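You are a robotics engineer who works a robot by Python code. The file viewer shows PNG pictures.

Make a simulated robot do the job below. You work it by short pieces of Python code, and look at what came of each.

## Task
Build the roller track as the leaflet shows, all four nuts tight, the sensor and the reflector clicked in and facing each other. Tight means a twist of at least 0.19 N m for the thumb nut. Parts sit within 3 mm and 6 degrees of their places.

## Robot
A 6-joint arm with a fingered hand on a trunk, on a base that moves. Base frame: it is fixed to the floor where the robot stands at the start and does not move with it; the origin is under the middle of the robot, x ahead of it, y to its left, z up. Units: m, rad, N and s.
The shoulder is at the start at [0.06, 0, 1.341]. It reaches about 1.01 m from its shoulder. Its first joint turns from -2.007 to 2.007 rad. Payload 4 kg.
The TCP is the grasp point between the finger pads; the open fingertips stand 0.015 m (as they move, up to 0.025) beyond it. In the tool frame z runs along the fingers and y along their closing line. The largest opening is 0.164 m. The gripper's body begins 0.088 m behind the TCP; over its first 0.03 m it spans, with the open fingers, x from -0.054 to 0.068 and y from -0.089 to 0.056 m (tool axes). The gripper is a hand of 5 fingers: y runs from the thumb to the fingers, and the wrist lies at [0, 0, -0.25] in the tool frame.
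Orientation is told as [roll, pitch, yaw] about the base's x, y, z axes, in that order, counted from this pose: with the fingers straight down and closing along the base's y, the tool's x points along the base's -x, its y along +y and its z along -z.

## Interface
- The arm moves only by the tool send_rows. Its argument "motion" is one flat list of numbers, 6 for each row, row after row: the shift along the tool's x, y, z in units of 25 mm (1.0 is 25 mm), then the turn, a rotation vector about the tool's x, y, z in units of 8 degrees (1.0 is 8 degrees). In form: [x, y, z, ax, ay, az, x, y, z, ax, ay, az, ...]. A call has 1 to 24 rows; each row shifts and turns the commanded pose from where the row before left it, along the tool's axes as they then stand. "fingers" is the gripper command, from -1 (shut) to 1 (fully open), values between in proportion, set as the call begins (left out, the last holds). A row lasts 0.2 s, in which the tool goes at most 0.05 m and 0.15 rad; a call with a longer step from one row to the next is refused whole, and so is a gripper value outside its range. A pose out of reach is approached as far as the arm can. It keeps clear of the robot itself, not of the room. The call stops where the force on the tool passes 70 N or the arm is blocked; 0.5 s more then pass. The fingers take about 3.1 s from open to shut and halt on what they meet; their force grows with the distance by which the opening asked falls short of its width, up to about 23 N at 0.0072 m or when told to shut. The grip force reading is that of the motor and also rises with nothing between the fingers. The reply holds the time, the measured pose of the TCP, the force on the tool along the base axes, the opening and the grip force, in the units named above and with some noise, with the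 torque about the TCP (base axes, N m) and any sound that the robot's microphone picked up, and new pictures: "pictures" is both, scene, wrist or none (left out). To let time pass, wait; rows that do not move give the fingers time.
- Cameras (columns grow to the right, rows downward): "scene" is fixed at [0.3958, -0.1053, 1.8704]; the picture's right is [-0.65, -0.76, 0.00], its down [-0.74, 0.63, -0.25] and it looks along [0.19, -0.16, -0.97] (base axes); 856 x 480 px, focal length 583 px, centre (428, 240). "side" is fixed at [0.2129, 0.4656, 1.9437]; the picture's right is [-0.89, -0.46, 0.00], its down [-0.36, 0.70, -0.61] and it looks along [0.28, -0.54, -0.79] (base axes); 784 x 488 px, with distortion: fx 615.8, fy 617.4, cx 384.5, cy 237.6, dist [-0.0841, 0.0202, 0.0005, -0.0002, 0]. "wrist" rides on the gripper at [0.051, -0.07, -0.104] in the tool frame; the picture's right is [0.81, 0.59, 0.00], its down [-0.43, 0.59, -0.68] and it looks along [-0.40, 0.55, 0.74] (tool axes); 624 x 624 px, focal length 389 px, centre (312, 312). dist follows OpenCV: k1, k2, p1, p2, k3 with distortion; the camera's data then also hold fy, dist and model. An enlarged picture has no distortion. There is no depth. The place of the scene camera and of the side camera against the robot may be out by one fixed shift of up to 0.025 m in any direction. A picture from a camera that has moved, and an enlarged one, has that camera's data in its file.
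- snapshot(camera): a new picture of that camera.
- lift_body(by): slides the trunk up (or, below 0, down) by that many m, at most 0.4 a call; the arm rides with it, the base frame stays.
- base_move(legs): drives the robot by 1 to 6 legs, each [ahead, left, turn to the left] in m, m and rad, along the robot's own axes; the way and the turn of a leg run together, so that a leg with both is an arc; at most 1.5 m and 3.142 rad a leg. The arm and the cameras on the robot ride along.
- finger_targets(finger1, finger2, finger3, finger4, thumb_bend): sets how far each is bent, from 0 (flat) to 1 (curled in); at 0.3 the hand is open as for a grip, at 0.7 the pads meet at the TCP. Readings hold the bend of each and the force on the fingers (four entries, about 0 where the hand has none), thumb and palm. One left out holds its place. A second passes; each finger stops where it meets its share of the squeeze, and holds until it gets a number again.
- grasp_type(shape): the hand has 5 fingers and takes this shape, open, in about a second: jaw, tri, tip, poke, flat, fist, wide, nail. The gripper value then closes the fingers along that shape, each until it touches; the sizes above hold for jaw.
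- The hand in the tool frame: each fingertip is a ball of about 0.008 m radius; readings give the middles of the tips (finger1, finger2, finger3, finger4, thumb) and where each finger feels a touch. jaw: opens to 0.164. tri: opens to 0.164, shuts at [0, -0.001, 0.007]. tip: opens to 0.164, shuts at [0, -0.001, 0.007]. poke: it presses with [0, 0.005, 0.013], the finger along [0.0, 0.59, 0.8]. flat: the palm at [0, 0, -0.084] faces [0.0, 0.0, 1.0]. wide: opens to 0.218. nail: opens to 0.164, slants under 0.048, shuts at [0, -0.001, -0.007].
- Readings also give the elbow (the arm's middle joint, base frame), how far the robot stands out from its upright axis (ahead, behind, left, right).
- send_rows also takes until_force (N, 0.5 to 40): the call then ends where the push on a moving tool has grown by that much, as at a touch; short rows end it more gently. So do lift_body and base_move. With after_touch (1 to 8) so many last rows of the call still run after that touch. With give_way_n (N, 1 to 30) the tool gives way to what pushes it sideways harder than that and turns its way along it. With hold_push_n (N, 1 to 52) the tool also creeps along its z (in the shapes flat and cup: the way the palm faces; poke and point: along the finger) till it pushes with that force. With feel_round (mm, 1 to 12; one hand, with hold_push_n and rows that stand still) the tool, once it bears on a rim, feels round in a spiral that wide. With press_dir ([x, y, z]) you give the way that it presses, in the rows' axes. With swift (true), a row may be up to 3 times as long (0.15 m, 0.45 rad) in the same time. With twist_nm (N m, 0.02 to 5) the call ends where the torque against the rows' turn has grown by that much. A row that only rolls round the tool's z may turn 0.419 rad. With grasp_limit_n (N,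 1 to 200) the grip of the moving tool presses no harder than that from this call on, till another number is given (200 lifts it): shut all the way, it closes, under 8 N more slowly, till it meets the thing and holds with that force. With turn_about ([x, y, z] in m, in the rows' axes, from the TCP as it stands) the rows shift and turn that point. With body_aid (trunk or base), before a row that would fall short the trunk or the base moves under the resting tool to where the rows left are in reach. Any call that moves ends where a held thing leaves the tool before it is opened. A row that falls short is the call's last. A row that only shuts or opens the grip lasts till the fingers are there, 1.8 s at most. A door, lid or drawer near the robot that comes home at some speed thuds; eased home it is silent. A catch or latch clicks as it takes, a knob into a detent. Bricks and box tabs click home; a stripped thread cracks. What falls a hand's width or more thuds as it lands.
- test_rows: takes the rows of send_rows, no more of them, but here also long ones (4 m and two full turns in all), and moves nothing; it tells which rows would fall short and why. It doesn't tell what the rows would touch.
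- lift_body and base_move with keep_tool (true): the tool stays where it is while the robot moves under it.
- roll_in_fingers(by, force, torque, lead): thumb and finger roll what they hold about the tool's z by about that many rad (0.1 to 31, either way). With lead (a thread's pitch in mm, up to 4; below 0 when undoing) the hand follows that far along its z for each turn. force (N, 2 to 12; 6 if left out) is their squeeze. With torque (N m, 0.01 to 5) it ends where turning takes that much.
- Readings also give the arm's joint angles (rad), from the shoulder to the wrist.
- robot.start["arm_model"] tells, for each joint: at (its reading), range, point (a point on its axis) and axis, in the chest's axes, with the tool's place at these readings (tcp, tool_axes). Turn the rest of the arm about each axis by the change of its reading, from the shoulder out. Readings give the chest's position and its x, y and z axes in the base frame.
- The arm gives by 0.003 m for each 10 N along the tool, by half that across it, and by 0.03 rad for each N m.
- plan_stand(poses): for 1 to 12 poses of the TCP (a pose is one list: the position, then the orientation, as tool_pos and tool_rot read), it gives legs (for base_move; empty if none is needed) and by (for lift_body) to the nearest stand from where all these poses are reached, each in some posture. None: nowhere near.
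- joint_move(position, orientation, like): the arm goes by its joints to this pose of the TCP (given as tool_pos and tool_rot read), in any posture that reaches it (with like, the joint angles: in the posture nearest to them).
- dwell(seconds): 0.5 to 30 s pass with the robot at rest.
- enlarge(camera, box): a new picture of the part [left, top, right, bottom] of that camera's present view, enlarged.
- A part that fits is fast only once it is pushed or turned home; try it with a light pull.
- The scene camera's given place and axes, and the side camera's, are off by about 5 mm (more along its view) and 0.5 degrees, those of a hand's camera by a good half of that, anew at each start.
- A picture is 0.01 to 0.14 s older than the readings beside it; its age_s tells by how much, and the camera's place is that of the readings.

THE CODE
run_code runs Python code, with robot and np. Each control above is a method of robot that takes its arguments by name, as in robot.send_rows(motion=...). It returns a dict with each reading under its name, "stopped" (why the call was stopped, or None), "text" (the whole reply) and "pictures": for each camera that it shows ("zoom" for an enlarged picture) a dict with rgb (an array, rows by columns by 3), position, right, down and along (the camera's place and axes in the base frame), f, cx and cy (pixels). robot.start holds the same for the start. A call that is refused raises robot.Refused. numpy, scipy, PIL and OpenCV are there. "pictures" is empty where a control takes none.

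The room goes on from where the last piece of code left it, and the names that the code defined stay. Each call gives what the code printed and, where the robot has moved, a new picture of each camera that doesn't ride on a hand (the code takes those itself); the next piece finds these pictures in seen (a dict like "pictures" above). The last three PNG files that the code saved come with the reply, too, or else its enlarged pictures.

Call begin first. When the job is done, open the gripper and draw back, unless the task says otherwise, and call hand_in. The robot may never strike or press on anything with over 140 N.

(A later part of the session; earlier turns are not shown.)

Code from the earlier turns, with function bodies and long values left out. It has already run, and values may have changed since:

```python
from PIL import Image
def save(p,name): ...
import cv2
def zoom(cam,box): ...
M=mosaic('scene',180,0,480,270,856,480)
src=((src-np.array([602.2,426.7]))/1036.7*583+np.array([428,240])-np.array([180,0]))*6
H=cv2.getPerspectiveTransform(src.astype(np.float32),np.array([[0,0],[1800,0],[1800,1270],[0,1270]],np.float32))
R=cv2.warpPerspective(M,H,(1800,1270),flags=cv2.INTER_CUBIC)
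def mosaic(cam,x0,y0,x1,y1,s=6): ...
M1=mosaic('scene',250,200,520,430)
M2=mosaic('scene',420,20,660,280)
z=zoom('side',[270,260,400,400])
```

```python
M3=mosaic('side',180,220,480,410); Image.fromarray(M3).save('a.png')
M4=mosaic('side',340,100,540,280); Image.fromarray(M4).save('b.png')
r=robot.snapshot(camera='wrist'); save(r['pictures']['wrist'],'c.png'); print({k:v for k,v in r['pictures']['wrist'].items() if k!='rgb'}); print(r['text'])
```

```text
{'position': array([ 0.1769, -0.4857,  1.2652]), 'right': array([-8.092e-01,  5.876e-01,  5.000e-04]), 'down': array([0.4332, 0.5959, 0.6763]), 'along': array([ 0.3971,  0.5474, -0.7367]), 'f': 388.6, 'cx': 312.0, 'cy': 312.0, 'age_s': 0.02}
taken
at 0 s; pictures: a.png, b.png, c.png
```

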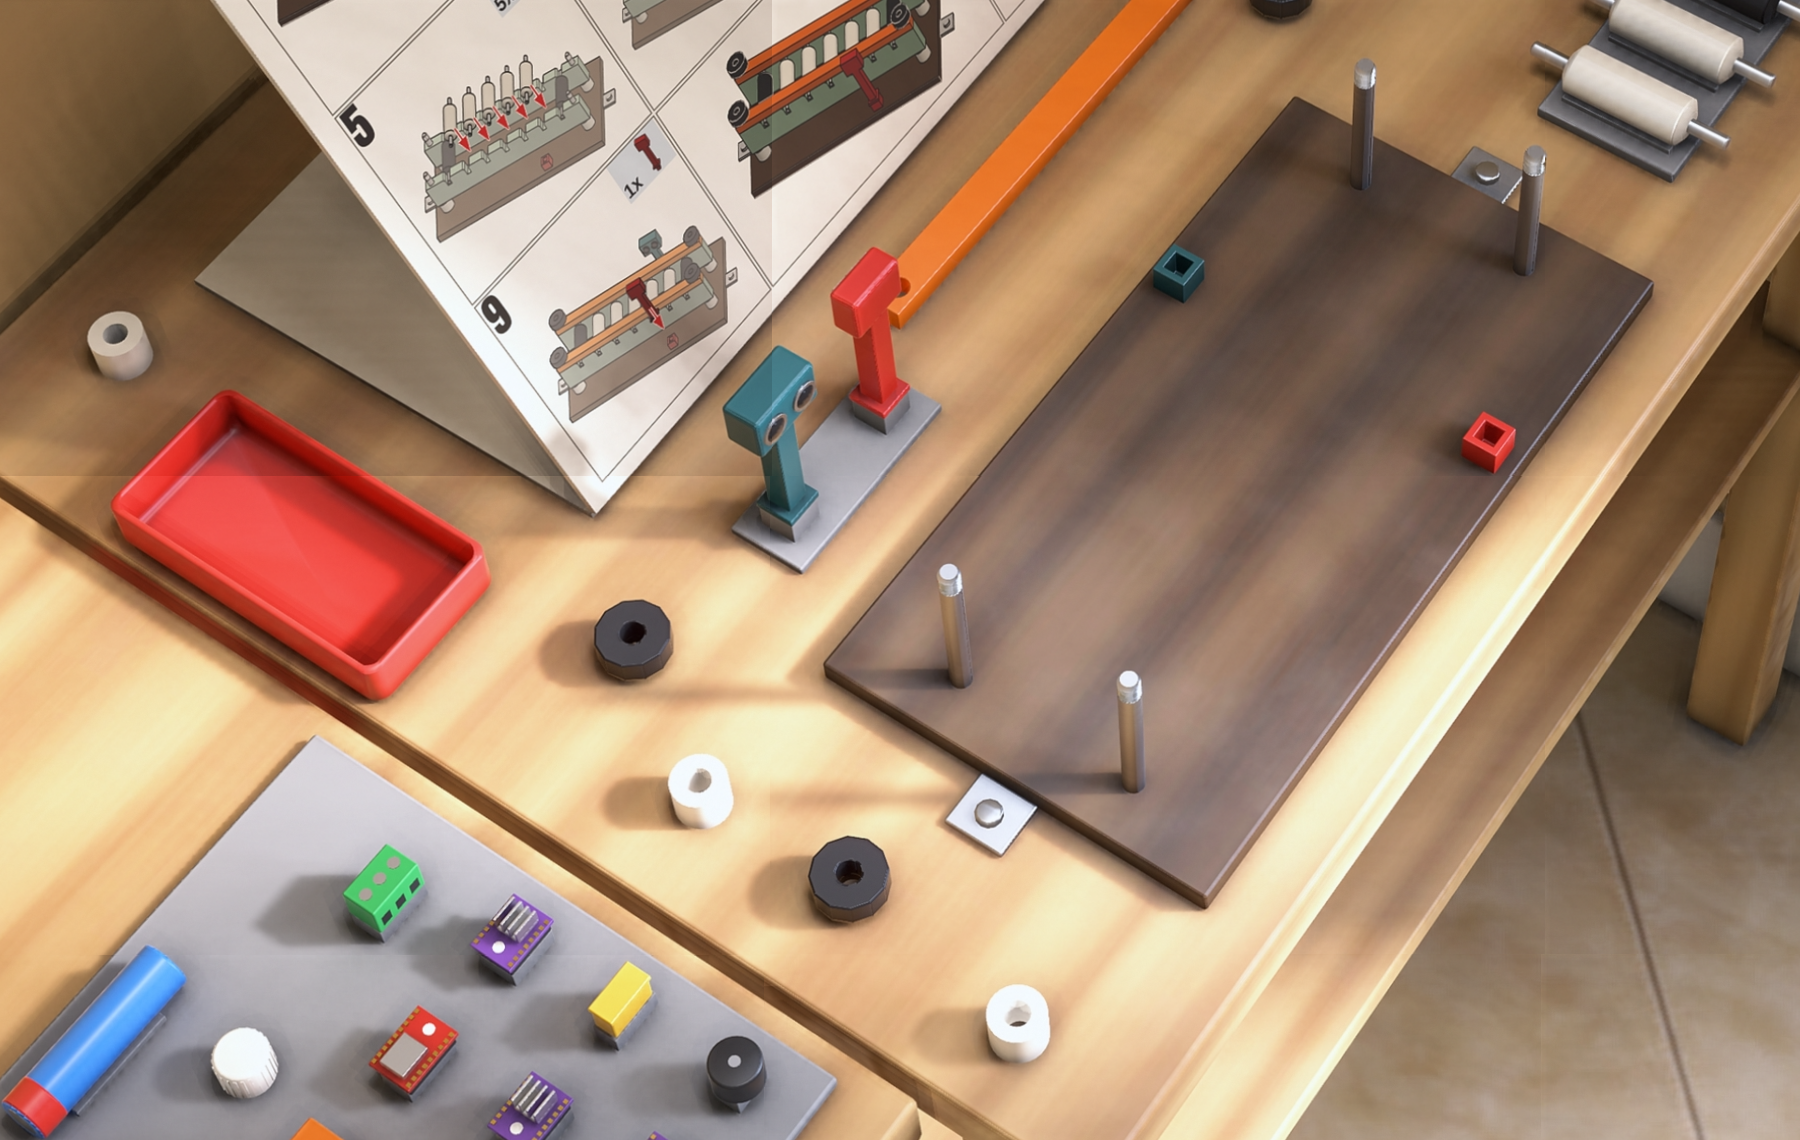

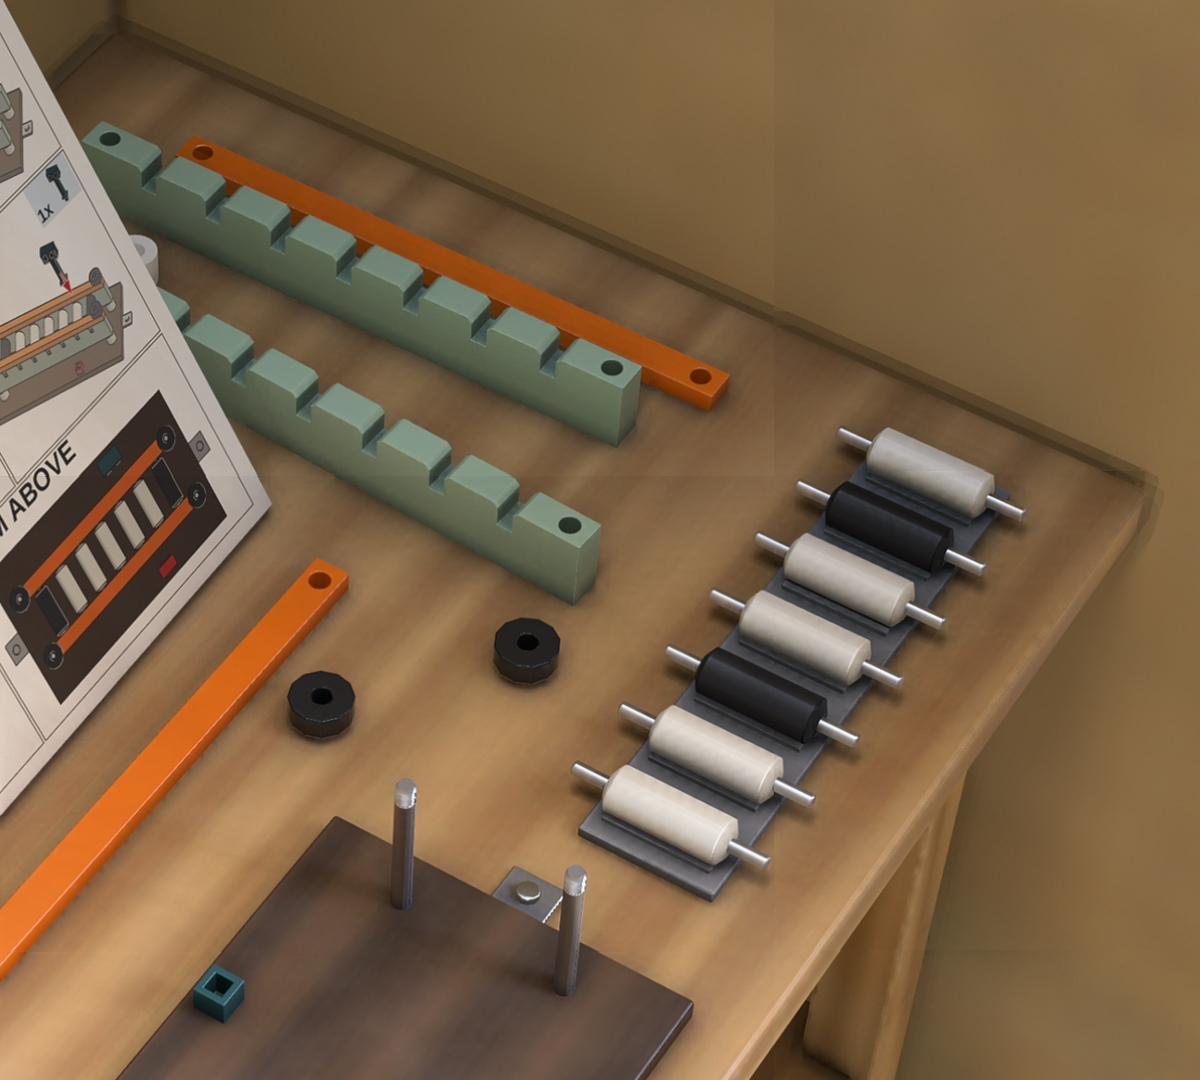

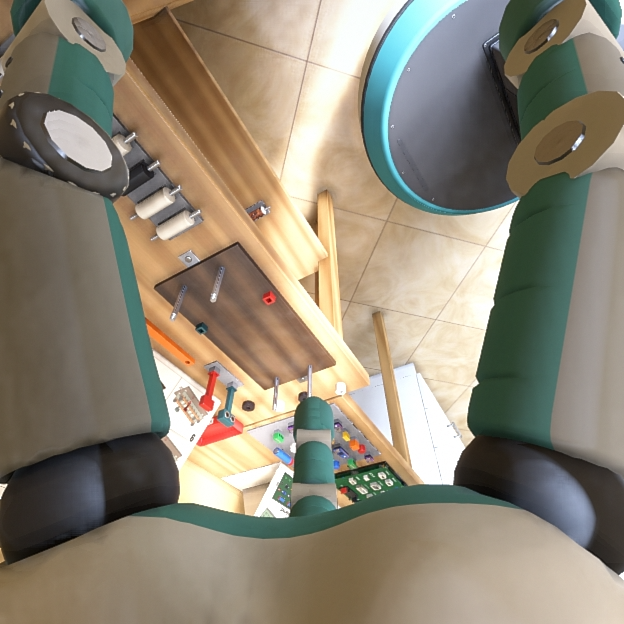

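```python
np.set_printoptions(precision=4,suppress=True,linewidth=160)
S0=robot.start['pictures']['scene']; D0=robot.start['pictures']['side']
def ray(p,u,v):
    d=p['along']+p['right']*(u-p['cx'])/p['f']+p['down']*(v-p['cy'])/p['f']
    return np.array(p['position'],float),d/np.linalg.norm(d)
def tri(rays):
    A=np.zeros((3,3));b=np.zeros(3)
    for o,d in rays:
        P=np.eye(3)-np.outer(d,d);A+=P;b+=P@o
    x=np.linalg.solve(A,b)
    return x,[float(np.linalg.norm(np.cross(x-o,d))) for o,d in rays]
def onz(p,u,v,z):
    o,d=ray(p,u,v);return o+d*(z-o[2])/d[2]
def proj(p,X):
    d=np.asarray(X)-p['position'];w=d@p['along']
    return np.array([p['cx']+p['f']*(d@p['right'])/w,p['cy']+p['f']*(d@p['down'])/w])
m1=lambda u,v:(250+u/6,200+v/6)
m2=lambda u,v:(420+u/6,20+v/6)
m0=lambda u,v:(180+u/6,v/6)
m3=lambda u,v:(180+u/6,220+v/6)
m4=lambda u,v:(340+u/6,100+v/6)
F={
'studFL':(m1(451,711),m3(948,573)),
'studNL':(m1(590,929),m3(1128,680)),
'studFR':(m1(1209,208),m3(1365,67)),
'studNR':(m1(1354,411),m3(1535,154)),
'plFL':(m1(357,658),m3(825,663)),
'plNL':(m1(642,1107),m3(1206,897)),
'plFR':(m1(1176,117),m3(1296,97)),
'plNR':(m1(1476,535),m3(1652,281)),
'sockT':(m1(934,312),m3(1179,263)),
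'sockR':(m1(1186,679),m3(1490,431)),
'nut1':(m1(164,543),m3(632,632)),
'nut2':(m1(280,930),m3(849,872)),
'nut3':(m2(208,1024),m4(321,696)),
'nut4':(m2(486,1040),m4(527,642)),
'sp1':(m1(164,757),m3(699,779)),
'sp2':(m1(385,1173),m3(1017,1011)),
'sp3':(m0(171,1136),m3(116,333)),
'sp4':(m2(263,265),m4(136,250)),
'railA_n':(m2(598,914),m4(569,525)),
'railB_n':(m2(760,692),m4(612,367)),
'railB_f':(m2(290,95),m4(110,138)),
'stripB_n':(m2(885,714),m4(700,376)),
'stripB_f':(m2(418,130),m4(202,152)),
'stripA_r':(m2(282,848),m4(319,580)),
'rol1_n':(m2(627,1467),m4(767,862)),
'rol1_f':(m2(461,1243),m4(575,767)),
'rol7_n':(m2(1185,1081),m4(1023,514)),
'rol7_f':(m2(1015,874),m4(840,432)),
'leafBL':(m1(191,362),m3(595,514)),
'leafBR':(m2(277,708),m4(271,508)),
'leafTL':((184.4,140.3),None),
'sens':(m1(340,387),m3(767,380)),
'refl':(m1(500,288),m3(864,277)),
'tabNR':(m2(1367,1087),m4(1148,487)),
'tabFR':((488,0),m4(118,35)),
}
G={}
for k,(a,b) in F.items():
    if b is None: continue
    x,e=tri([ray(S0,*a),ray(D0,*b)]);G[k]=x;print(k,x,np.round(e,4))
print(tri([ray(S0,184.4,140.3),ray(D0,199.5,196)]),tri([ray(S0,420,-3),ray(D0,330,78.5)]))
```

```text
studFL [ 0.5898 -0.0482  0.8795] [0.0064 0.0064]
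studNL [ 0.5175 -0.0405  0.8787] [0.006 0.006]
studFR [ 0.5636 -0.3093  0.8719] [0.0068 0.0068]
studNR [ 0.4907 -0.3018  0.871 ] [0.0064 0.0064]
plFL [ 0.6352 -0.032   0.8076] [0.0067 0.0067]
plNL [ 0.4763 -0.0153  0.805 ] [0.0062 0.0062]
plFR [ 0.6049 -0.3355  0.7999] [0.0075 0.0075]
plNR [ 0.4445 -0.3188  0.7989] [0.0062 0.0062]
sockT [ 0.6027 -0.2339  0.8162] [0.0072 0.0072]
sockR [ 0.4672 -0.2194  0.8161] [0.0064 0.0064]
nut1 [ 0.6992 -0.009   0.8141] [0.007 0.007]
nut2 [0.5849 0.0343 0.8125] [0.0064 0.0064]
nut3 [ 0.6369 -0.3852  0.8036] [0.0078 0.0078]
nut4 [ 0.576  -0.4508  0.8008] [0.0076 0.0076]
sp1 [0.6469 0.0294 0.8164] [0.0067 0.0067]
sp2 [0.5096 0.0527 0.8153] [0.0058 0.0058]
sp3 [ 0.9359 -0.0258  0.82  ] [0.0085 0.0085]
sp4 [ 0.8275 -0.5765  0.8057] [0.0098 0.0098]
railA_n [ 0.581  -0.5     0.8207] [0.0075 0.0075]
railB_n [ 0.6035 -0.5929  0.8187] [0.0079 0.0079]
railB_f [ 0.8618 -0.6167  0.8255] [0.0097 0.0097]
stripB_n [ 0.577  -0.6331  0.7891] [0.0078 0.0078]
stripB_f [ 0.8367 -0.6564  0.7954] [0.0096 0.0096]
stripA_r [ 0.6683 -0.445   0.7977] [0.0081 0.0081]
rol1_n [ 0.4443 -0.39    0.8024] [0.0065 0.0065]
rol1_f [ 0.5308 -0.3989  0.8027] [0.0073 0.0073]
rol7_n [ 0.4218 -0.6177  0.7915] [0.0068 0.0068]
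rol7_f [ 0.5079 -0.6237  0.7951] [0.0073 0.0073]
leafBL [ 0.7426 -0.0484  0.8031] [0.0072 0.0072]
leafBR [ 0.7088 -0.4794  0.7886] [0.0085 0.0085]
sens [ 0.6805 -0.0813  0.889 ] [0.0073 0.0073]
refl [ 0.674  -0.1343  0.8876] [0.0077 0.0077]
tabNR [ 0.3819 -0.6675  0.78  ] [0.0072 0.0072]
tabFR [ 0.9227 -0.7312  0.7754] [0.01 0.01]
(array([ 0.8886, -0.062 ,  1.073 ]), [0.00866153882926933, 0.00866153882926963]) (array([ 0.8532, -0.4855,  1.0668]), [0.009911985679365454, 0.009911985679365647])
at 0 s; pictures: none, as the robot has not moved
```

```python
import time
from scipy.spatial.transform import Rotation as Rot
R0=np.diag([-1.,1,-1])
def RofRPY(rpy): return Rot.from_euler('xyz',rpy).as_matrix()@R0
def RPYofR(R): return Rot.from_matrix(R@R0.T).as_euler('xyz')
def Ryaw(deg,roll=0,pitch=0): return RofRPY(np.radians([roll,pitch,deg]))
last=robot.start
def upd(r):
    global last
    if 'tool_pos' in r: last=r
    return r
def pose(r=None):
    r=r or last
    return np.array(r['tool_pos'],float),RofRPY(r['tool_rot'])
def show(r=None,tips=False):
    r=r or last
    print('t',r['time_s'],'pos',np.array(r['tool_pos']),'rot',np.round(np.degrees(r['tool_rot']),1),'F',r['ft_force'],'T',r['wrist_torque'],'w',r['width'],'g',r['grip_force'],'stop',r['stopped'])
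    if tips: print('  bend',r['bend'],'ff',r['finger forces'],'\n  tips',r['fingertips'])
for sh in ['tri','tip','nail']:
    r=upd(robot.grasp_type(shape=sh)); print(sh); show(tips=True)
    for f in [0.3,-0.3,-0.6,-0.8,-1]:
        r=upd(robot.send_rows(motion=[0]*6*3,fingers=f)); print(f); show(tips=True)
print(r['text'])
r=upd(robot.send_rows(motion=[0]*6*3,fingers=-0.6,pictures='wrist'));save(r['pictures']['wrist'],'c.png')
save(zoom('side',[520,40,720,220]),'a.png');save(zoom('scene',[600,200,856,420]),'b.png')
```

```text
tri
t 0.9 pos [ 0.2271 -0.4162  1.1613] rot [ 0.  -0.1  0. ] F [0.2, -0.2, -0.1] T [0.02, 0.01, -0.02] w 0.1641 g 0.0 stop None
  bend [0.08, 0.3, 0.3, 0.08, 0.21] ff [0.0, 0.0, 0.1, 0.1, 0.1, 0.1] 
  tips [[0.1108, -0.0362, -0.0092], [0.0533, 0.0732, 0.0072], [-0.0531, 0.0726, 0.007], [-0.11, -0.0365, -0.0094], [0.0002, -0.09, 0.0059]]
0.3
t 3.7 pos [ 0.2292 -0.4151  1.1621] rot [-0.1 -0.1  0. ] F [-0.1, 0.5, 0.3] T [0.02, -0.02, -0.03] w 0.1072 g 0.1 stop None
  bend [0.0, 0.44, 0.44, 0.0, 0.44] ff [0.1, 0.0, 0.0, 0.0, 0.0, 0.2] 
  tips [[0.1129, -0.0378, -0.011], [0.037, 0.0501, 0.007], [-0.0359, 0.0496, 0.0072], [-0.1123, -0.0369, -0.0113], [0.0005, -0.062, 0.0067]]
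-0.3
t 5.8 pos [ 0.2292 -0.4151  1.162 ] rot [ 0.  -0.1  0. ] F [-0.6, 0.3, -0.5] T [0.0, -0.02, 0.03] w 0.0566 g 0.1 stop None
  bend [0.0, 0.56, 0.56, 0.0, 0.56] ff [0.0, 0.0, 0.1, 0.1, 0.1, 0.1] 
  tips [[0.1113, -0.0361, -0.01], [0.0217, 0.0288, 0.0058], [-0.0208, 0.0288, 0.0068], [-0.1112, -0.0362, -0.0098], [0.0005, -0.0365, 0.0074]]
-0.6
t 7.8 pos [ 0.2292 -0.4151  1.162 ] rot [ 0.  -0.1  0. ] F [0.0, -0.6, 0.4] T [0.02, -0.02, -0.01] w 0.0322 g 0.0 stop None
  bend [0.0, 0.62, 0.62, 0.0, 0.62] ff [0.1, 0.0, 0.1, 0.0, 0.1, 0.0] 
  tips [[0.1123, -0.0365, -0.0113], [0.0137, 0.0189, 0.0074], [-0.0143, 0.0185, 0.0078], [-0.112, -0.0358, -0.0107], [0.0005, -0.0244, 0.0061]]
-0.8
t 9.7 pos [ 0.2292 -0.4151  1.162 ] rot [ 0.  -0.1  0. ] F [0.0, -0.2, -0.3] T [-0.01, 0.01, -0.03] w 0.0162 g 0.1 stop None
  bend [0.0, 0.66, 0.66, 0.0, 0.66] ff [0.0, 0.0, 0.0, 0.0, 0.1, 0.0] 
  tips [[0.1117, -0.0367, -0.0112], [0.0091, 0.0127, 0.0056], [-0.0098, 0.0131, 0.0057], [-0.1136, -0.0375, -0.0114], [0.0007, -0.0166, 0.0071]]
-1
t 11.3 pos [ 0.2292 -0.4151  1.162 ] rot [ 0.  -0.1  0. ] F [0.4, 0.3, 1.0] T [-0.03, 0.02, 0.01] w 0.0002 g 23.6 stop None
  bend [0.15, 0.69, 0.69, 0.16, 0.7] ff [0.1, 0.1, 0.0, 0.0, 0.0, 0.0] 
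  tips [[0.0999, -0.0334, -0.0011], [0.0065, 0.0051, 0.009], [-0.0059, 0.0047, 0.0091], [-0.1014, -0.0335, -0.001], [0.0001, -0.0016, 0.0037]]
tip
t 12.2 pos [ 0.2292 -0.4151  1.162 ] rot [ 0.  -0.1  0. ] F [0.6, 0.9, 0.7] T [0.0, -0.02, -0.01] w 0.1531 g 0.0 stop None
  bend [0.08, 0.34, 0.34, 0.0, 0.33] ff [0.0, 0.0, 0.1, 0.0, 0.0, 0.1] 
  tips [[0.1087, -0.0351, -0.0065], [0.0485, 0.0652, 0.0103], [-0.0488, 0.0656, 0.0098], [-0.1118, -0.0357, -0.0103], [-0.0002, -0.0847, 0.008]]
0.3
t 14.8 pos [ 0.2292 -0.4151  1.162 ] rot [ 0.  -0.1  0. ] F [0.5, 0.4, 0.1] T [0.0, -0.03, 0.02] w 0.107 g 0.0 stop None
  bend [0.08, 0.44, 0.44, 0.0, 0.44] ff [0.1, 0.0, 0.1, 0.0, 0.0, 0.1] 
  tips [[0.1087, -0.0351, -0.0065], [0.0364, 0.0492, 0.0067], [-0.0362, 0.049, 0.0066], [-0.1132, -0.0361, -0.0119], [-0.0003, -0.0613, 0.0077]]
-0.3
t 16.7 pos [ 0.2292 -0.4151  1.162 ] rot [ 0.  -0.1  0. ] F [-0.4, -0.1, 0.3] T [0.01, 0.02, 0.04] w 0.0579 g 0.0 stop None
  bend [0.08, 0.56, 0.56, 0.0, 0.55] ff [0.0, 0.1, 0.0, 0.0, 0.1, 0.0] 
  tips [[0.1087, -0.0351, -0.0065], [0.0203, 0.0289, 0.0064], [-0.021, 0.0291, 0.0076], [-0.1134, -0.0374, -0.0104], [-0.0007, -0.0375, 0.0058]]
-0.6
t 18.1 pos [ 0.2292 -0.4151  1.162 ] rot [ 0.  -0.1  0. ] F [-0.2, 0.1, -0.3] T [0.01, -0.05, -0.04] w 0.0335 g 0.0 stop None
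  bend [0.06, 0.62, 0.62, 0.0, 0.62] ff [0.0, 0.0, 0.1, 0.1, 0.0, 0.1] 
  tips [[0.1083, -0.0354, -0.0081], [0.0136, 0.02, 0.0077], [-0.0139, 0.0207, 0.0078], [-0.1114, -0.0357, -0.0096], [0.0001, -0.0238, 0.0056]]
-0.8
t 20.0 pos [ 0.2292 -0.4151  1.162 ] rot [ 0.  -0.1  0. ] F [-0.1, 0.4, -0.3] T [-0.02, 0.0, 0.02] w 0.016 g 0.0 stop None
  bend [0.0, 0.67, 0.67, 0.0, 0.66] ff [0.0, 0.0, 0.0, 0.1, 0.0, 0.0] 
  tips [[0.1124, -0.0364, -0.0097], [0.0084, 0.0121, 0.006], [-0.009, 0.0119, 0.0057], [-0.1122, -0.0369, -0.0108], [0.0007, -0.0162, 0.0064]]
-1
t 21.7 pos [ 0.2292 -0.4151  1.162 ] rot [ 0.  -0.1  0. ] F [-0.4, 0.5, 0.5] T [0.0, 0.0, 0.0] w 0.0 g 22.7 stop None
  bend [0.15, 0.68, 0.68, 0.17, 0.7] ff [0.0, 0.0, 0.1, 0.1, 0.1, 0.0] 
  tips [[0.1016, -0.0329, -0.0019], [0.0055, 0.0047, 0.0097], [-0.0056, 0.0043, 0.0103], [-0.1011, -0.0327, -0.0012], [0.0002, -0.0031, 0.0055]]
nail
t 22.6 pos [ 0.2292 -0.4151  1.162 ] rot [ 0.  -0.1  0. ] F [0.2, -0.8, 0.9] T [0.0, 0.0, 0.0] w 0.1552 g 0.1 stop None
  bend [0.08, 0.33, 0.33, 0.01, 0.32] ff [0.0, 0.0, 0.0, 0.1, 0.1, 0.0] 
  tips [[0.1086, -0.0351, -0.0075], [0.0491, 0.0681, 0.0097], [-0.049, 0.0684, 0.0098], [-0.1101, -0.0362, -0.0073], [-0.0004, -0.0852, 0.0092]]
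0.3
t 25.0 pos [ 0.2292 -0.4151  1.162 ] rot [ 0.  -0.1  0. ] F [1.1, -1.1, 0.1] T [-0.01, 0.01, 0.0] w 0.1069 g 0.0 stop None
  bend [0.0, 0.44, 0.44, 0.06, 0.44] ff [0.0, 0.1, 0.0, 0.0, 0.0, 0.0] 
  tips [[0.1103, -0.036, -0.0081], [0.0356, 0.0492, 0.0071], [-0.0359, 0.0488, 0.0075], [-0.1087, -0.0342, -0.0081], [-0.0002, -0.0605, 0.0072]]
-0.3
t 27.1 pos [ 0.2292 -0.4151  1.162 ] rot [ 0.  -0.1  0. ] F [0.3, -0.6, -0.1] T [-0.02, 0.01, 0.04] w 0.055 g 0.0 stop None
  bend [0.0, 0.59, 0.59, 0.0, 0.5] ff [0.0, 0.1, 0.0, 0.0, 0.1, 0.0] 
  tips [[0.1119, -0.0362, -0.0095], [0.021, 0.029, -0.0016], [-0.0212, 0.0289, -0.0022], [-0.1126, -0.0369, -0.0102], [-0.0003, -0.0365, -0.0022]]
-0.6
t 29.0 pos [ 0.2292 -0.4151  1.162 ] rot [ 0.  -0.1  0. ] F [0.6, 0.2, -0.4] T [0.02, 0.02, -0.04] w 0.0321 g 0.1 stop None
  bend [0.0, 0.68, 0.68, 0.0, 0.56] ff [0.1, 0.0, 0.0, 0.1, 0.0, 0.0] 
  tips [[0.1112, -0.0361, -0.0089], [0.0135, 0.019, -0.0079], [-0.0144, 0.0191, -0.0081], [-0.1131, -0.0362, -0.0111], [0.0, -0.0243, -0.0067]]
-0.8
t 30.9 pos [ 0.2292 -0.4151  1.162 ] rot [ 0.  -0.1  0. ] F [-0.3, 0.5, 0.2] T [0.03, 0.02, 0.01] w 0.0173 g 0.1 stop None
  bend [0.0, 0.72, 0.72, 0.0, 0.6] ff [0.0, 0.1, 0.0, 0.0, 0.0, 0.1] 
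  tips [[0.1131, -0.0369, -0.0111], [0.009, 0.0129, -0.0083], [-0.0092, 0.0127, -0.0082], [-0.1131, -0.0362, -0.0111], [-0.0005, -0.0167, -0.0083]]
-1
t 32.6 pos [ 0.2292 -0.4151  1.162 ] rot [ 0.  -0.1  0. ] F [-0.1, -0.5, -0.2] T [0.0, -0.05, 0.01] w 0.0 g 23.2 stop None
  bend [0.16, 0.75, 0.75, 0.15, 0.9] ff [0.0, 0.1, 0.1, 0.0, 0.0, 0.0] 
  tips [[0.1019, -0.0333, -0.002], [0.0056, 0.0041, -0.0069], [-0.0064, 0.0047, -0.0061], [-0.1039, -0.0329, -0.0021], [0.0003, -0.0044, -0.0074]]
time_s: 32.6
tool_pos: [0.2292, -0.4151, 1.162]
tool_rot: [0.0, -0.001, 0.0]
ft_force: [-0.1, -0.5, -0.2]
mean force: [-0.19, 0.15, 0.23]
wrist_torque: [0.0, -0.05, 0.01]
width: 0.0
grip_force: 23.2
shape: nail
bend: [0.16, 0.75, 0.75, 0.15, 0.9]
finger forces: [0.0, 0.1, 0.1, 0.0, 0.0, 0.0]
fingertips: [[0.1019, -0.0333, -0.002], [0.0056, 0.0041, -0.0069], [-0.0064, 0.0047, -0.0061], [-0.1039, -0.0329, -0.0021], [0.0003, -0.0044, -0.0074]]
joint angles: [1.187, 0.278, 0.0, 2.079, 0.0, 0.787, -2.758]
elbow: [0.1077, -0.125, 1.6696]
joints allow a turn about the tool's z of: [5.76, -0.175]
trunk travel left (down, up): [-0.869, 0.121]
robot x, y, heading: [0.0, -0.0013, 0.0]
stands out: [0.344, 0.308, 0.308, 0.512]
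chest position: [0.0002, -0.0016, 1.3413]
chest axes: [[1.0, 0.0, -0.0003], [0.0, 1.0, 0.0006], [0.0003, -0.0006, 1.0]]
at 34 s; pictures: scene, side, c.png, a.png, b.png
```

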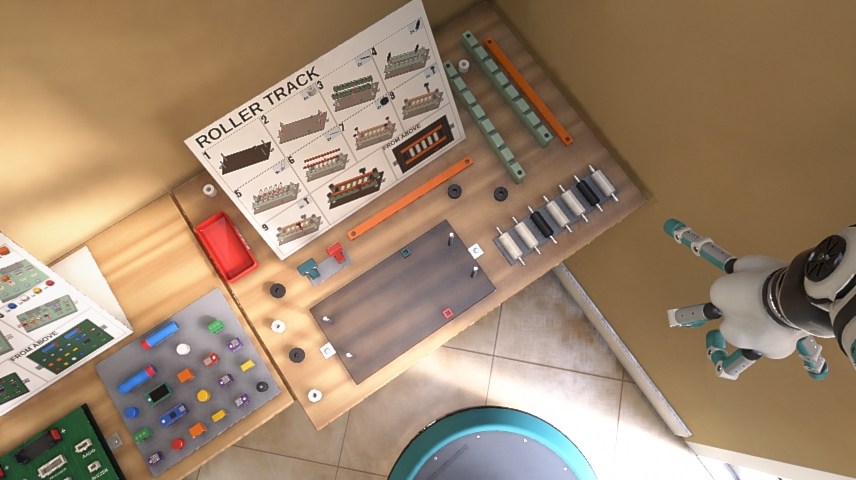

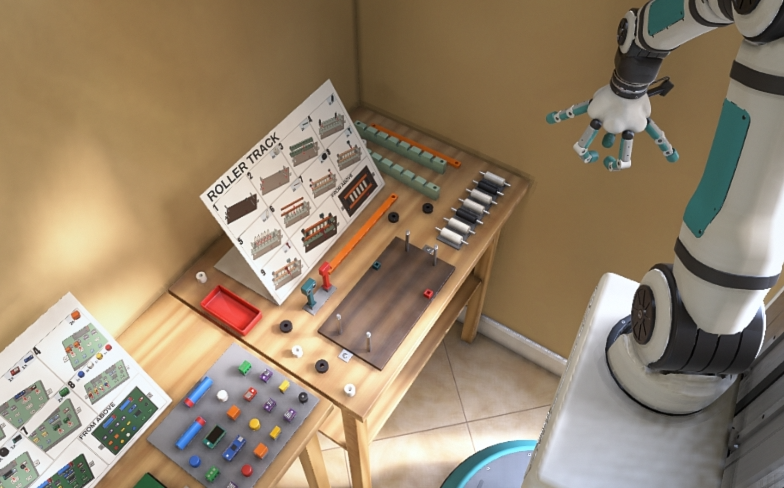

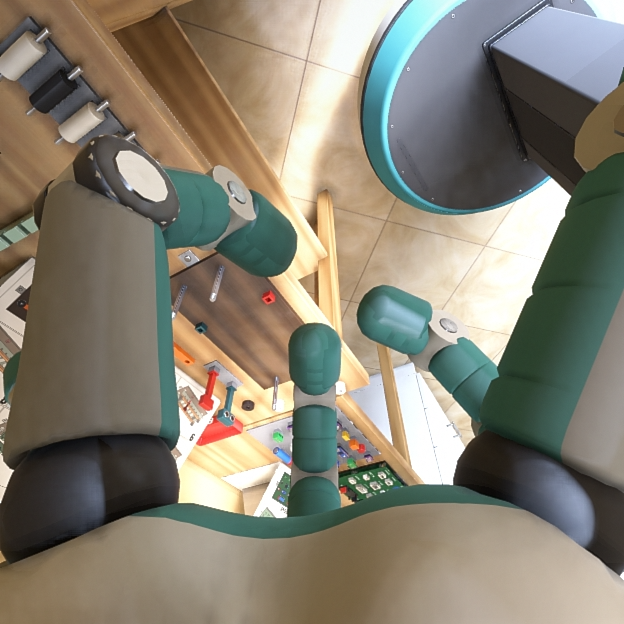

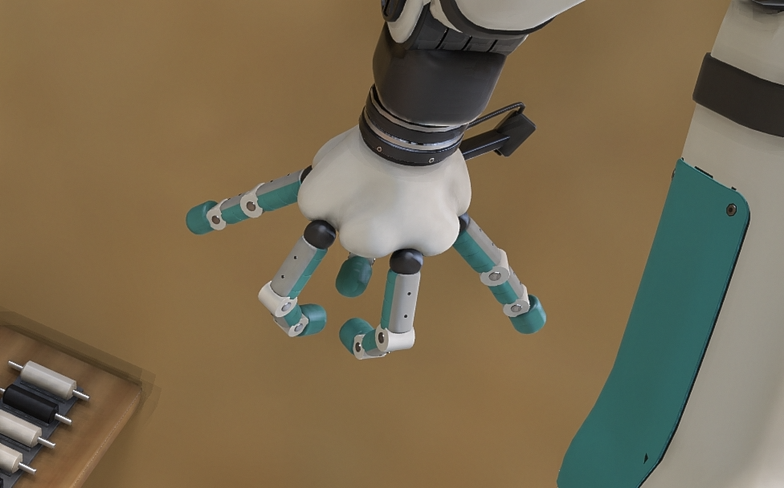

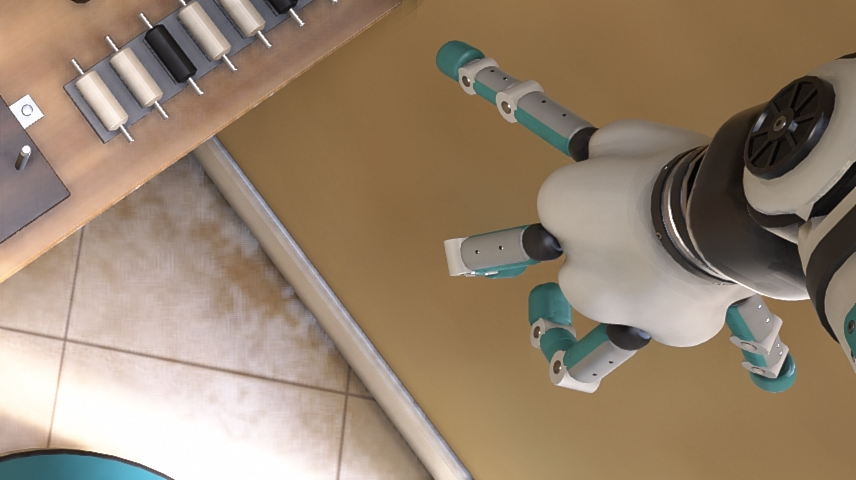

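```python
def rows_between(p0,Ra,p1,Rb,step=0.03,astep=0.12,nmin=1,rv=None):
    if rv is None: rv=Rot.from_matrix(Ra.T@Rb).as_rotvec()
    n=int(max(nmin,np.ceil(np.linalg.norm(p1-p0)/step),np.ceil(np.linalg.norm(rv)/astep)))
    rows=[];R=Ra.copy();dp=(p1-p0)/n
    for i in range(n):
        rows.append(list(R.T@dp/0.025)+list(np.degrees(rv/n)/8))
        R=R@Rot.from_rotvec(rv/n).as_matrix()
    return rows
def send(rows,**kw):
    rows=[list(map(float,x)) for x in rows]
    r=None
    for i in range(0,len(rows),24):
        r=upd(robot.send_rows(motion=sum(rows[i:i+24],[]),**kw))
        if r['stopped']: 
            print('STOP:',r['stopped']);break
        snd(r)
    return r
def snd(r):
    for l in r['text'].split('\n'):
        if any(w in l.lower() for w in ['sound','click','thud','crack','heard','short']): print('>>',l)
Z6=[0]*6
def move(p,R=None,step=0.03,astep=0.12,fix=0,tol=0.0003,**kw):
    p0,Ra=pose()
    if R is None: R=Ra
    p=np.array(p,float)
    r=send(rows_between(p0,Ra,p,R,step,astep),**kw)
    for i in range(fix):
        if r['stopped']: break
        p0,Ra=pose()
        if np.linalg.norm(p-p0)<tol and Rot.from_matrix(Ra.T@R).magnitude()<0.004: break
        r=send(rows_between(p0,Ra,p,R,step,astep)+[Z6])
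    return r
def grip(w=None,f=None,n=2,**kw):
    if f is None: f=max(-1,min(1,2*w/0.164-1))
    return send([Z6]*n,fingers=f,**kw)
upd(robot.grasp_type(shape='jaw')); grip(w=0.035); show(tips=True)
r=move([0.40,-0.22,1.12],Ryaw(-90)); show(); print(r['joint angles'])
r=move([0.40,-0.22,1.12],Ryaw(-90),fix=2); show()
save(zoom('side',[380,60,620,300]),'a.png'); save(robot.snapshot(camera='wrist')['pictures']['wrist'],'c.png')
```

```text
t 38.2 pos [ 0.2292 -0.4151  1.162 ] rot [ 0.  -0.1  0. ] F [0.6, -0.4, -0.6] T [-0.06, 0.0, 0.0] w 0.0347 g 0.0 stop None
  bend [0.65, 0.65, 0.64, 0.65, 0.61] ff [0.1, 0.0, 0.1, 0.1, 0.0, 0.1] 
  tips [[0.0199, -0.0063, 0.0048], [0.0123, 0.0165, 0.0039], [-0.012, 0.0162, 0.0049], [-0.0204, -0.0064, 0.0039], [-0.0003, -0.0238, 0.0067]]
t 42.1 pos [ 0.3982 -0.2205  1.1188] rot [  0.2   0.1 -90.1] F [0.6, -0.4, -0.2] T [-0.03, 0.02, -0.02] w 0.0351 g 0.1 stop None
[0.581, 0.265, 0.0, 2.239, 0.005, 0.637, -0.585]
t 43.6 pos [ 0.3992 -0.2203  1.1197] rot [  0.    0.1 -90.1] F [-0.3, -0.5, 0.4] T [-0.01, 0.02, 0.02] w 0.0351 g 0.1 stop None
at 44 s; pictures: scene, side, a.png, c.png
```

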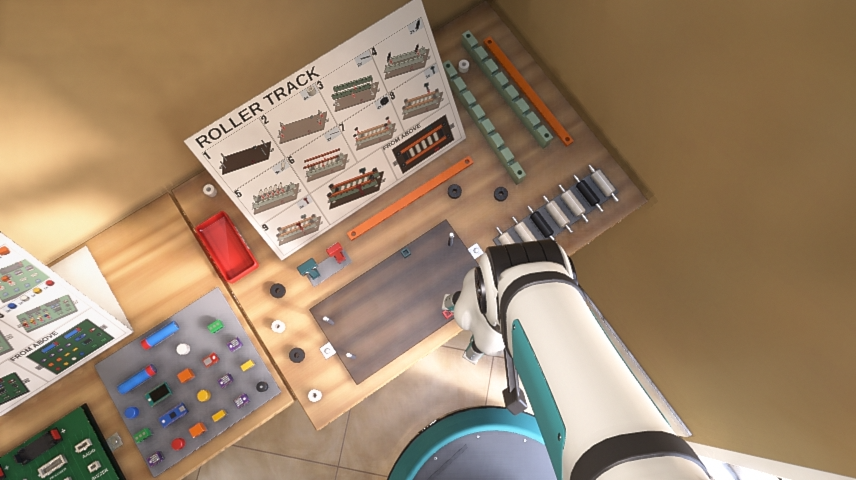

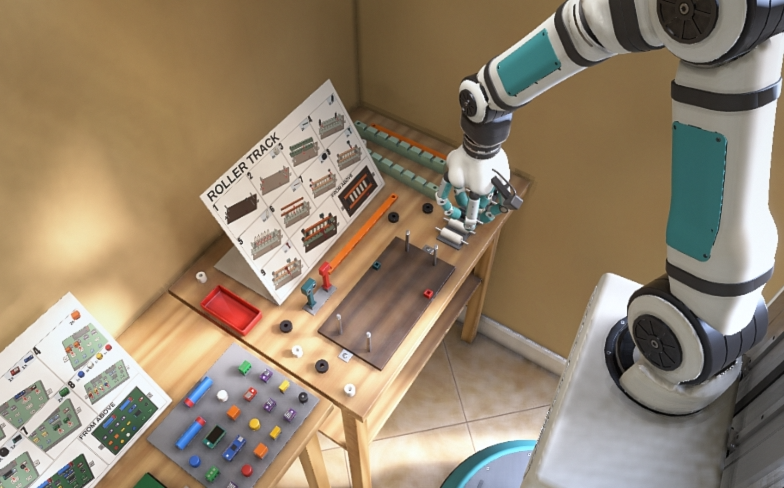

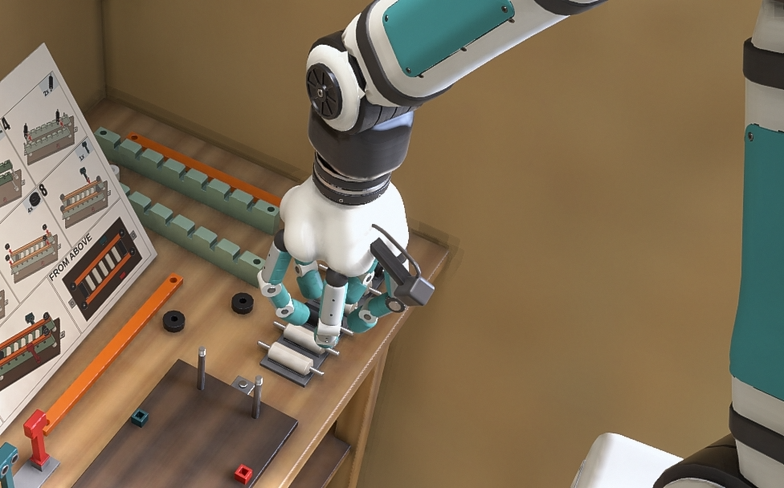

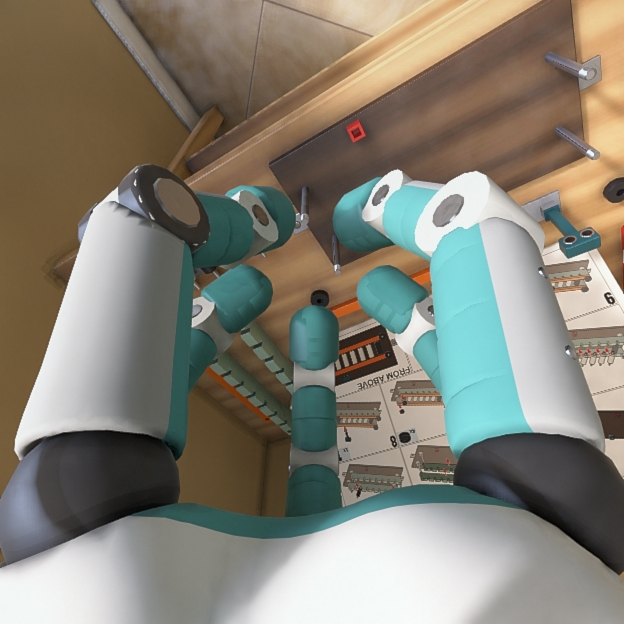

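```python
print(onz(S0,*m1(400,1378),0.80), onz(S0,*m2(1367,1087),0.80))
r=upd(robot.base_move(legs=[[0.07,-0.23,-0.10]],keep_tool=True)); print(r['text'])
```

```text
[0.4683 0.0885 0.8   ] [ 0.3888 -0.6545  0.8   ]
time_s: 47.6
tool_pos: [0.4002, -0.2192, 1.1187]
tool_rot: [-0.001, 0.002, -1.568]
ft_force: [-1.1, 0.0, 0.1]
wrist_torque: [-0.05, 0.0, 0.02]
width: 0.0351
grip_force: 0.0
shape: jaw
bend: [0.62, 0.62, 0.62, 0.62, 0.61]
finger forces: [0.0, 0.1, 0.0, 0.0, 0.1, 0.0]
fingertips: [[0.0238, -0.007, 0.0063], [0.0141, 0.0194, 0.006], [-0.0148, 0.0208, 0.0063], [-0.0235, -0.0073, 0.0065], [0.0, -0.0254, 0.007]]
joint angles: [0.098, 0.042, 0.0, 2.543, 0.007, 0.559, -0.18]
elbow: [0.1527, -0.1784, 1.6911]
trunk travel left (down, up): [-0.869, 0.121]
robot x, y, heading: [0.046, -0.1673, -0.072]
stands out: [0.422, 0.344, 0.317, 0.315]
chest position: [0.0444, -0.1647, 1.341]
chest axes: [[0.9974, -0.072, -0.0005], [0.072, 0.9974, -0.0008], [0.0005, 0.0008, 1.0]]
cut short: leg 1
at 48 s; pictures: scene, side
```

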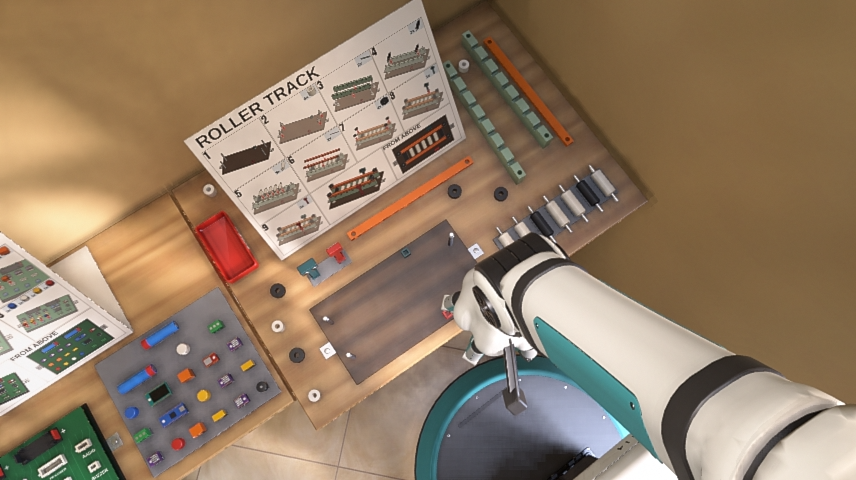

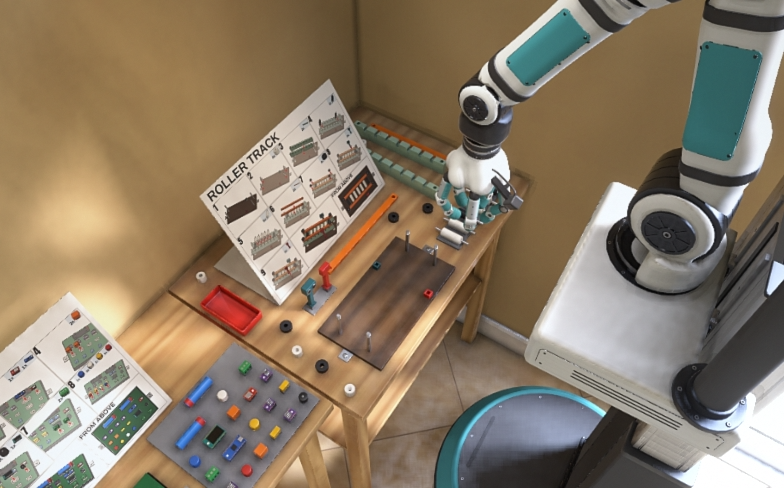

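```python
r=move([0.50,-0.22,1.08],Ryaw(-90)); show()
r=upd(robot.base_move(legs=[[0.035,-0.075,-0.03]],keep_tool=True)); print(r['text'])
def T(p,R):
    p0,Ra=pose()
    rows=rows_between(p0,Ra,np.array(p,float),R,step=1,astep=1.5)
    return robot.test_rows(motion=[float(x) for row in rows for x in row])['text']
print(T([0.8275,-0.5765,0.81],Ryaw(-90)))
print(T([0.936,-0.026,0.81],Ryaw(-90,pitch=-25)))
print(T([0.467,-0.22,0.95],Ryaw(-90)))
```

```text
t 49.4 pos [ 0.5004 -0.2204  1.078 ] rot [ -0.1   0.1 -89.8] F [0.5, -1.2, -0.6] T [0.0, -0.03, 0.01] w 0.0351 g 0.2 stop None
time_s: 51.8
tool_pos: [0.5008, -0.2204, 1.0781]
tool_rot: [0.001, 0.002, -1.567]
ft_force: [0.1, 0.6, -0.2]
wrist_torque: [-0.03, 0.02, 0.0]
width: 0.0351
grip_force: 0.0
shape: jaw
bend: [0.62, 0.62, 0.62, 0.62, 0.61]
finger forces: [0.0, 0.0, 0.0, 0.0, 0.1, 0.0]
fingertips: [[0.0238, -0.007, 0.0063], [0.0141, 0.0194, 0.006], [-0.0148, 0.0208, 0.0063], [-0.0235, -0.0073, 0.0065], [0.0, -0.0254, 0.007]]
joint angles: [-0.178, 0.302, 0.0, 2.346, 0.002, 0.49, 0.073]
elbow: [0.2733, -0.2381, 1.6651]
trunk travel left (down, up): [-0.869, 0.121]
robot x, y, heading: [0.0704, -0.2489, -0.098]
stands out: [0.487, 0.342, 0.317, 0.319]
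chest position: [0.0725, -0.2426, 1.3404]
chest axes: [[0.9949, -0.1007, -0.0009], [0.1007, 0.9949, -0.0014], [0.0011, 0.0013, 1.0]]
would fall short: row 1 (row 1: the arm is stretched; short by 0.061 m and 0.0 rad; no clear posture reaches the last pose from here; it does with the base 0.1 m ahead and 0.0 to the left and the trunk moved by -0.15; with body_aid the robot looks for a place from which the rows are in reach)
fingertips at the last pose, as now bent (base frame): [[0.82, -0.554, 0.805], [0.847, -0.563, 0.805], [0.848, -0.593, 0.805], [0.819, -0.602, 0.805], [0.802, -0.578, 0.804]]
would fall short: row 1 (row 1: the arm is stretched; short by 0.148 m and 0.122 rad; no clear posture reaches the last pose from here; it does with the base 0.141 m ahead and 0.141 to the left and the trunk moved by -0.15; with body_aid the robot looks for a place from which the rows are in reach)
fingertips at the last pose, as now bent (base frame): [[0.93, -0.008, 0.795], [0.957, -0.016, 0.799], [0.957, -0.043, 0.812], [0.928, -0.052, 0.815], [0.911, -0.03, 0.804]]
every row is in reach
fingertips at the last pose, as now bent (base frame): [[0.46, -0.197, 0.944], [0.487, -0.206, 0.944], [0.488, -0.236, 0.944], [0.459, -0.245, 0.944], [0.442, -0.221, 0.943]]
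at 52 s; pictures: scene, side
```

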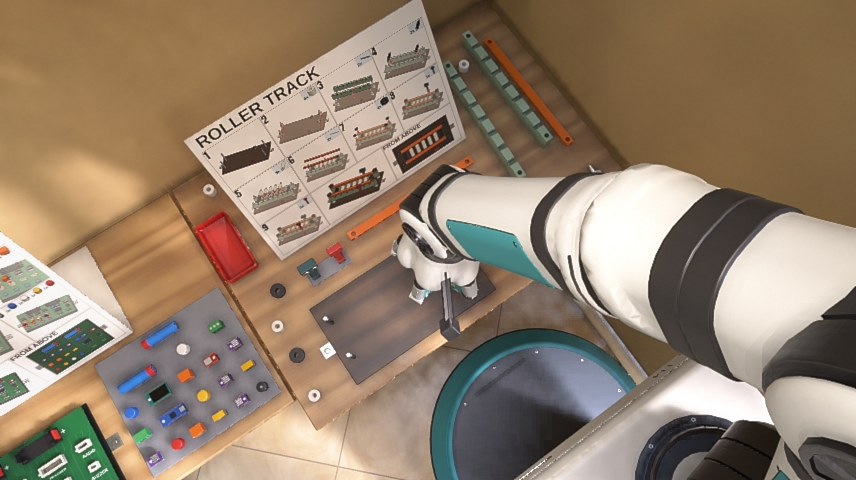

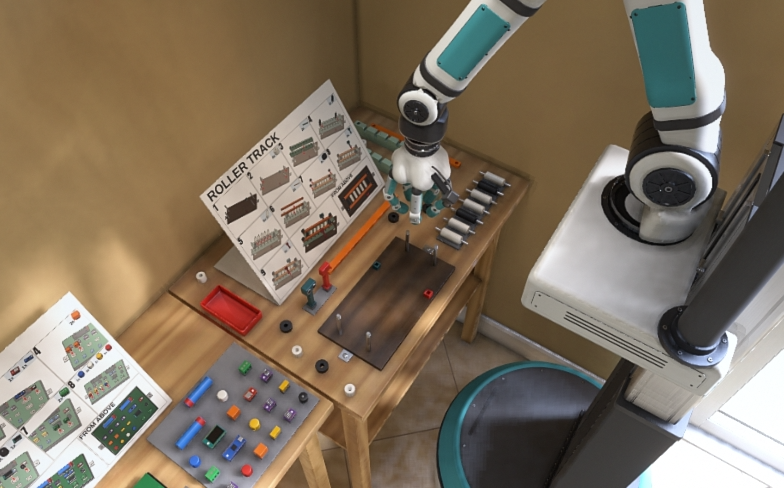

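```python
def cam_only(p): return {k:(np.array(v,float) if k in('position','right','down','along') else v) for k,v in p.items() if k!='rgb'}
def hires(cam,s=3,box=None):
    H,W={'wrist':(624,624),'scene':(480,856),'side':(488,784)}[cam]
    f0,cx0,cy0={'wrist':(388.6,312,312),'scene':(583.1,428,240),'side':(615.8,384.5,237.6)}[cam]
    x0,y0,x1,y1=box or (0,0,W,H)
    out=np.zeros((int((y1-y0)*s),int((x1-x0)*s),3),np.uint8)
    w=W/s;h=H/s;zs=[]
    nx=int(np.ceil(((x1-x0)-2)/(w-2)-1e-6));ny=int(np.ceil(((y1-y0)-2)/(h-2)-1e-6))
    for y in np.linspace(y0,max(y0,y1-h),ny):
        for x in np.linspace(x0,max(x0,x1-w),nx):
            xx=float(min(x,W-w)); yy=float(min(y,H-h))
            z=zoom(cam,[xx,yy,xx+w,yy+h]);zs.append(z)
            k=z['f']/f0
            a=s/k
            # pixel centres at +0.5
            M=np.array([[a,0,s*(cx0-z['cx']/k-x0)+0.5*a-0.5],[0,a,s*(cy0-z['cy']/k-y0)+0.5*a-0.5]])
            im=cv2.warpAffine(np.asarray(z['rgb']).astype(np.uint8),M,(out.shape[1],out.shape[0]))
            m=cv2.warpAffine(np.ones(z['rgb'].shape[:2],np.uint8)*255,M,(out.shape[1],out.shape[0]))==255
            out[m]=im[m]
    p={k:np.mean([z[k] for z in zs],0) for k in('position','right','down','along')}
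    p.update(f=f0*s,cx=(cx0-x0)*s,cy=(cy0-y0)*s,rgb=out,cam=cam)
    p['sd']=np.std([z['position'] for z in zs],0),np.std([z['along'] for z in zs],0)
    return p
upd(robot.grasp_type(shape='wide'))
t=time.time(); p=hires('wrist',3); print(time.time()-t,p['sd'],cam_only(p)); save(p,'a.png')
for i in range(5):
    r=upd(robot.dwell(seconds=0.5)); print(r['tool_pos'],r['tool_rot'],robot.snapshot(camera='wrist')['pictures']['wrist']['position'])
```

```text
14.734192132949829 (array([0., 0., 0.]), array([0., 0., 0.])) {'position': array([ 0.4301, -0.1698,  1.1812]), 'right': array([0.5856, 0.8106, 0.0012]), 'down': array([ 0.5957, -0.4314,  0.6775]), 'along': array([ 0.5497, -0.396 , -0.7356]), 'f': 1165.8000000000002, 'cx': 936, 'cy': 936, 'cam': 'wrist', 'sd': (array([0., 0., 0.]), array([0., 0., 0.]))}
[0.5009, -0.2207, 1.0781] [0.001, 0.002, -1.567] [ 0.4301 -0.1698  1.1811]
[0.5009, -0.2207, 1.0781] [0.001, 0.002, -1.567] [ 0.4301 -0.1698  1.1811]
[0.5009, -0.2207, 1.0781] [0.001, 0.002, -1.567] [ 0.4301 -0.1698  1.1811]
[0.5009, -0.2207, 1.0781] [0.001, 0.002, -1.567] [ 0.4301 -0.1698  1.1811]
[0.5009, -0.2207, 1.0781] [0.001, 0.002, -1.567] [ 0.4301 -0.1698  1.1811]
at 55 s; pictures: scene, side, a.png
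```

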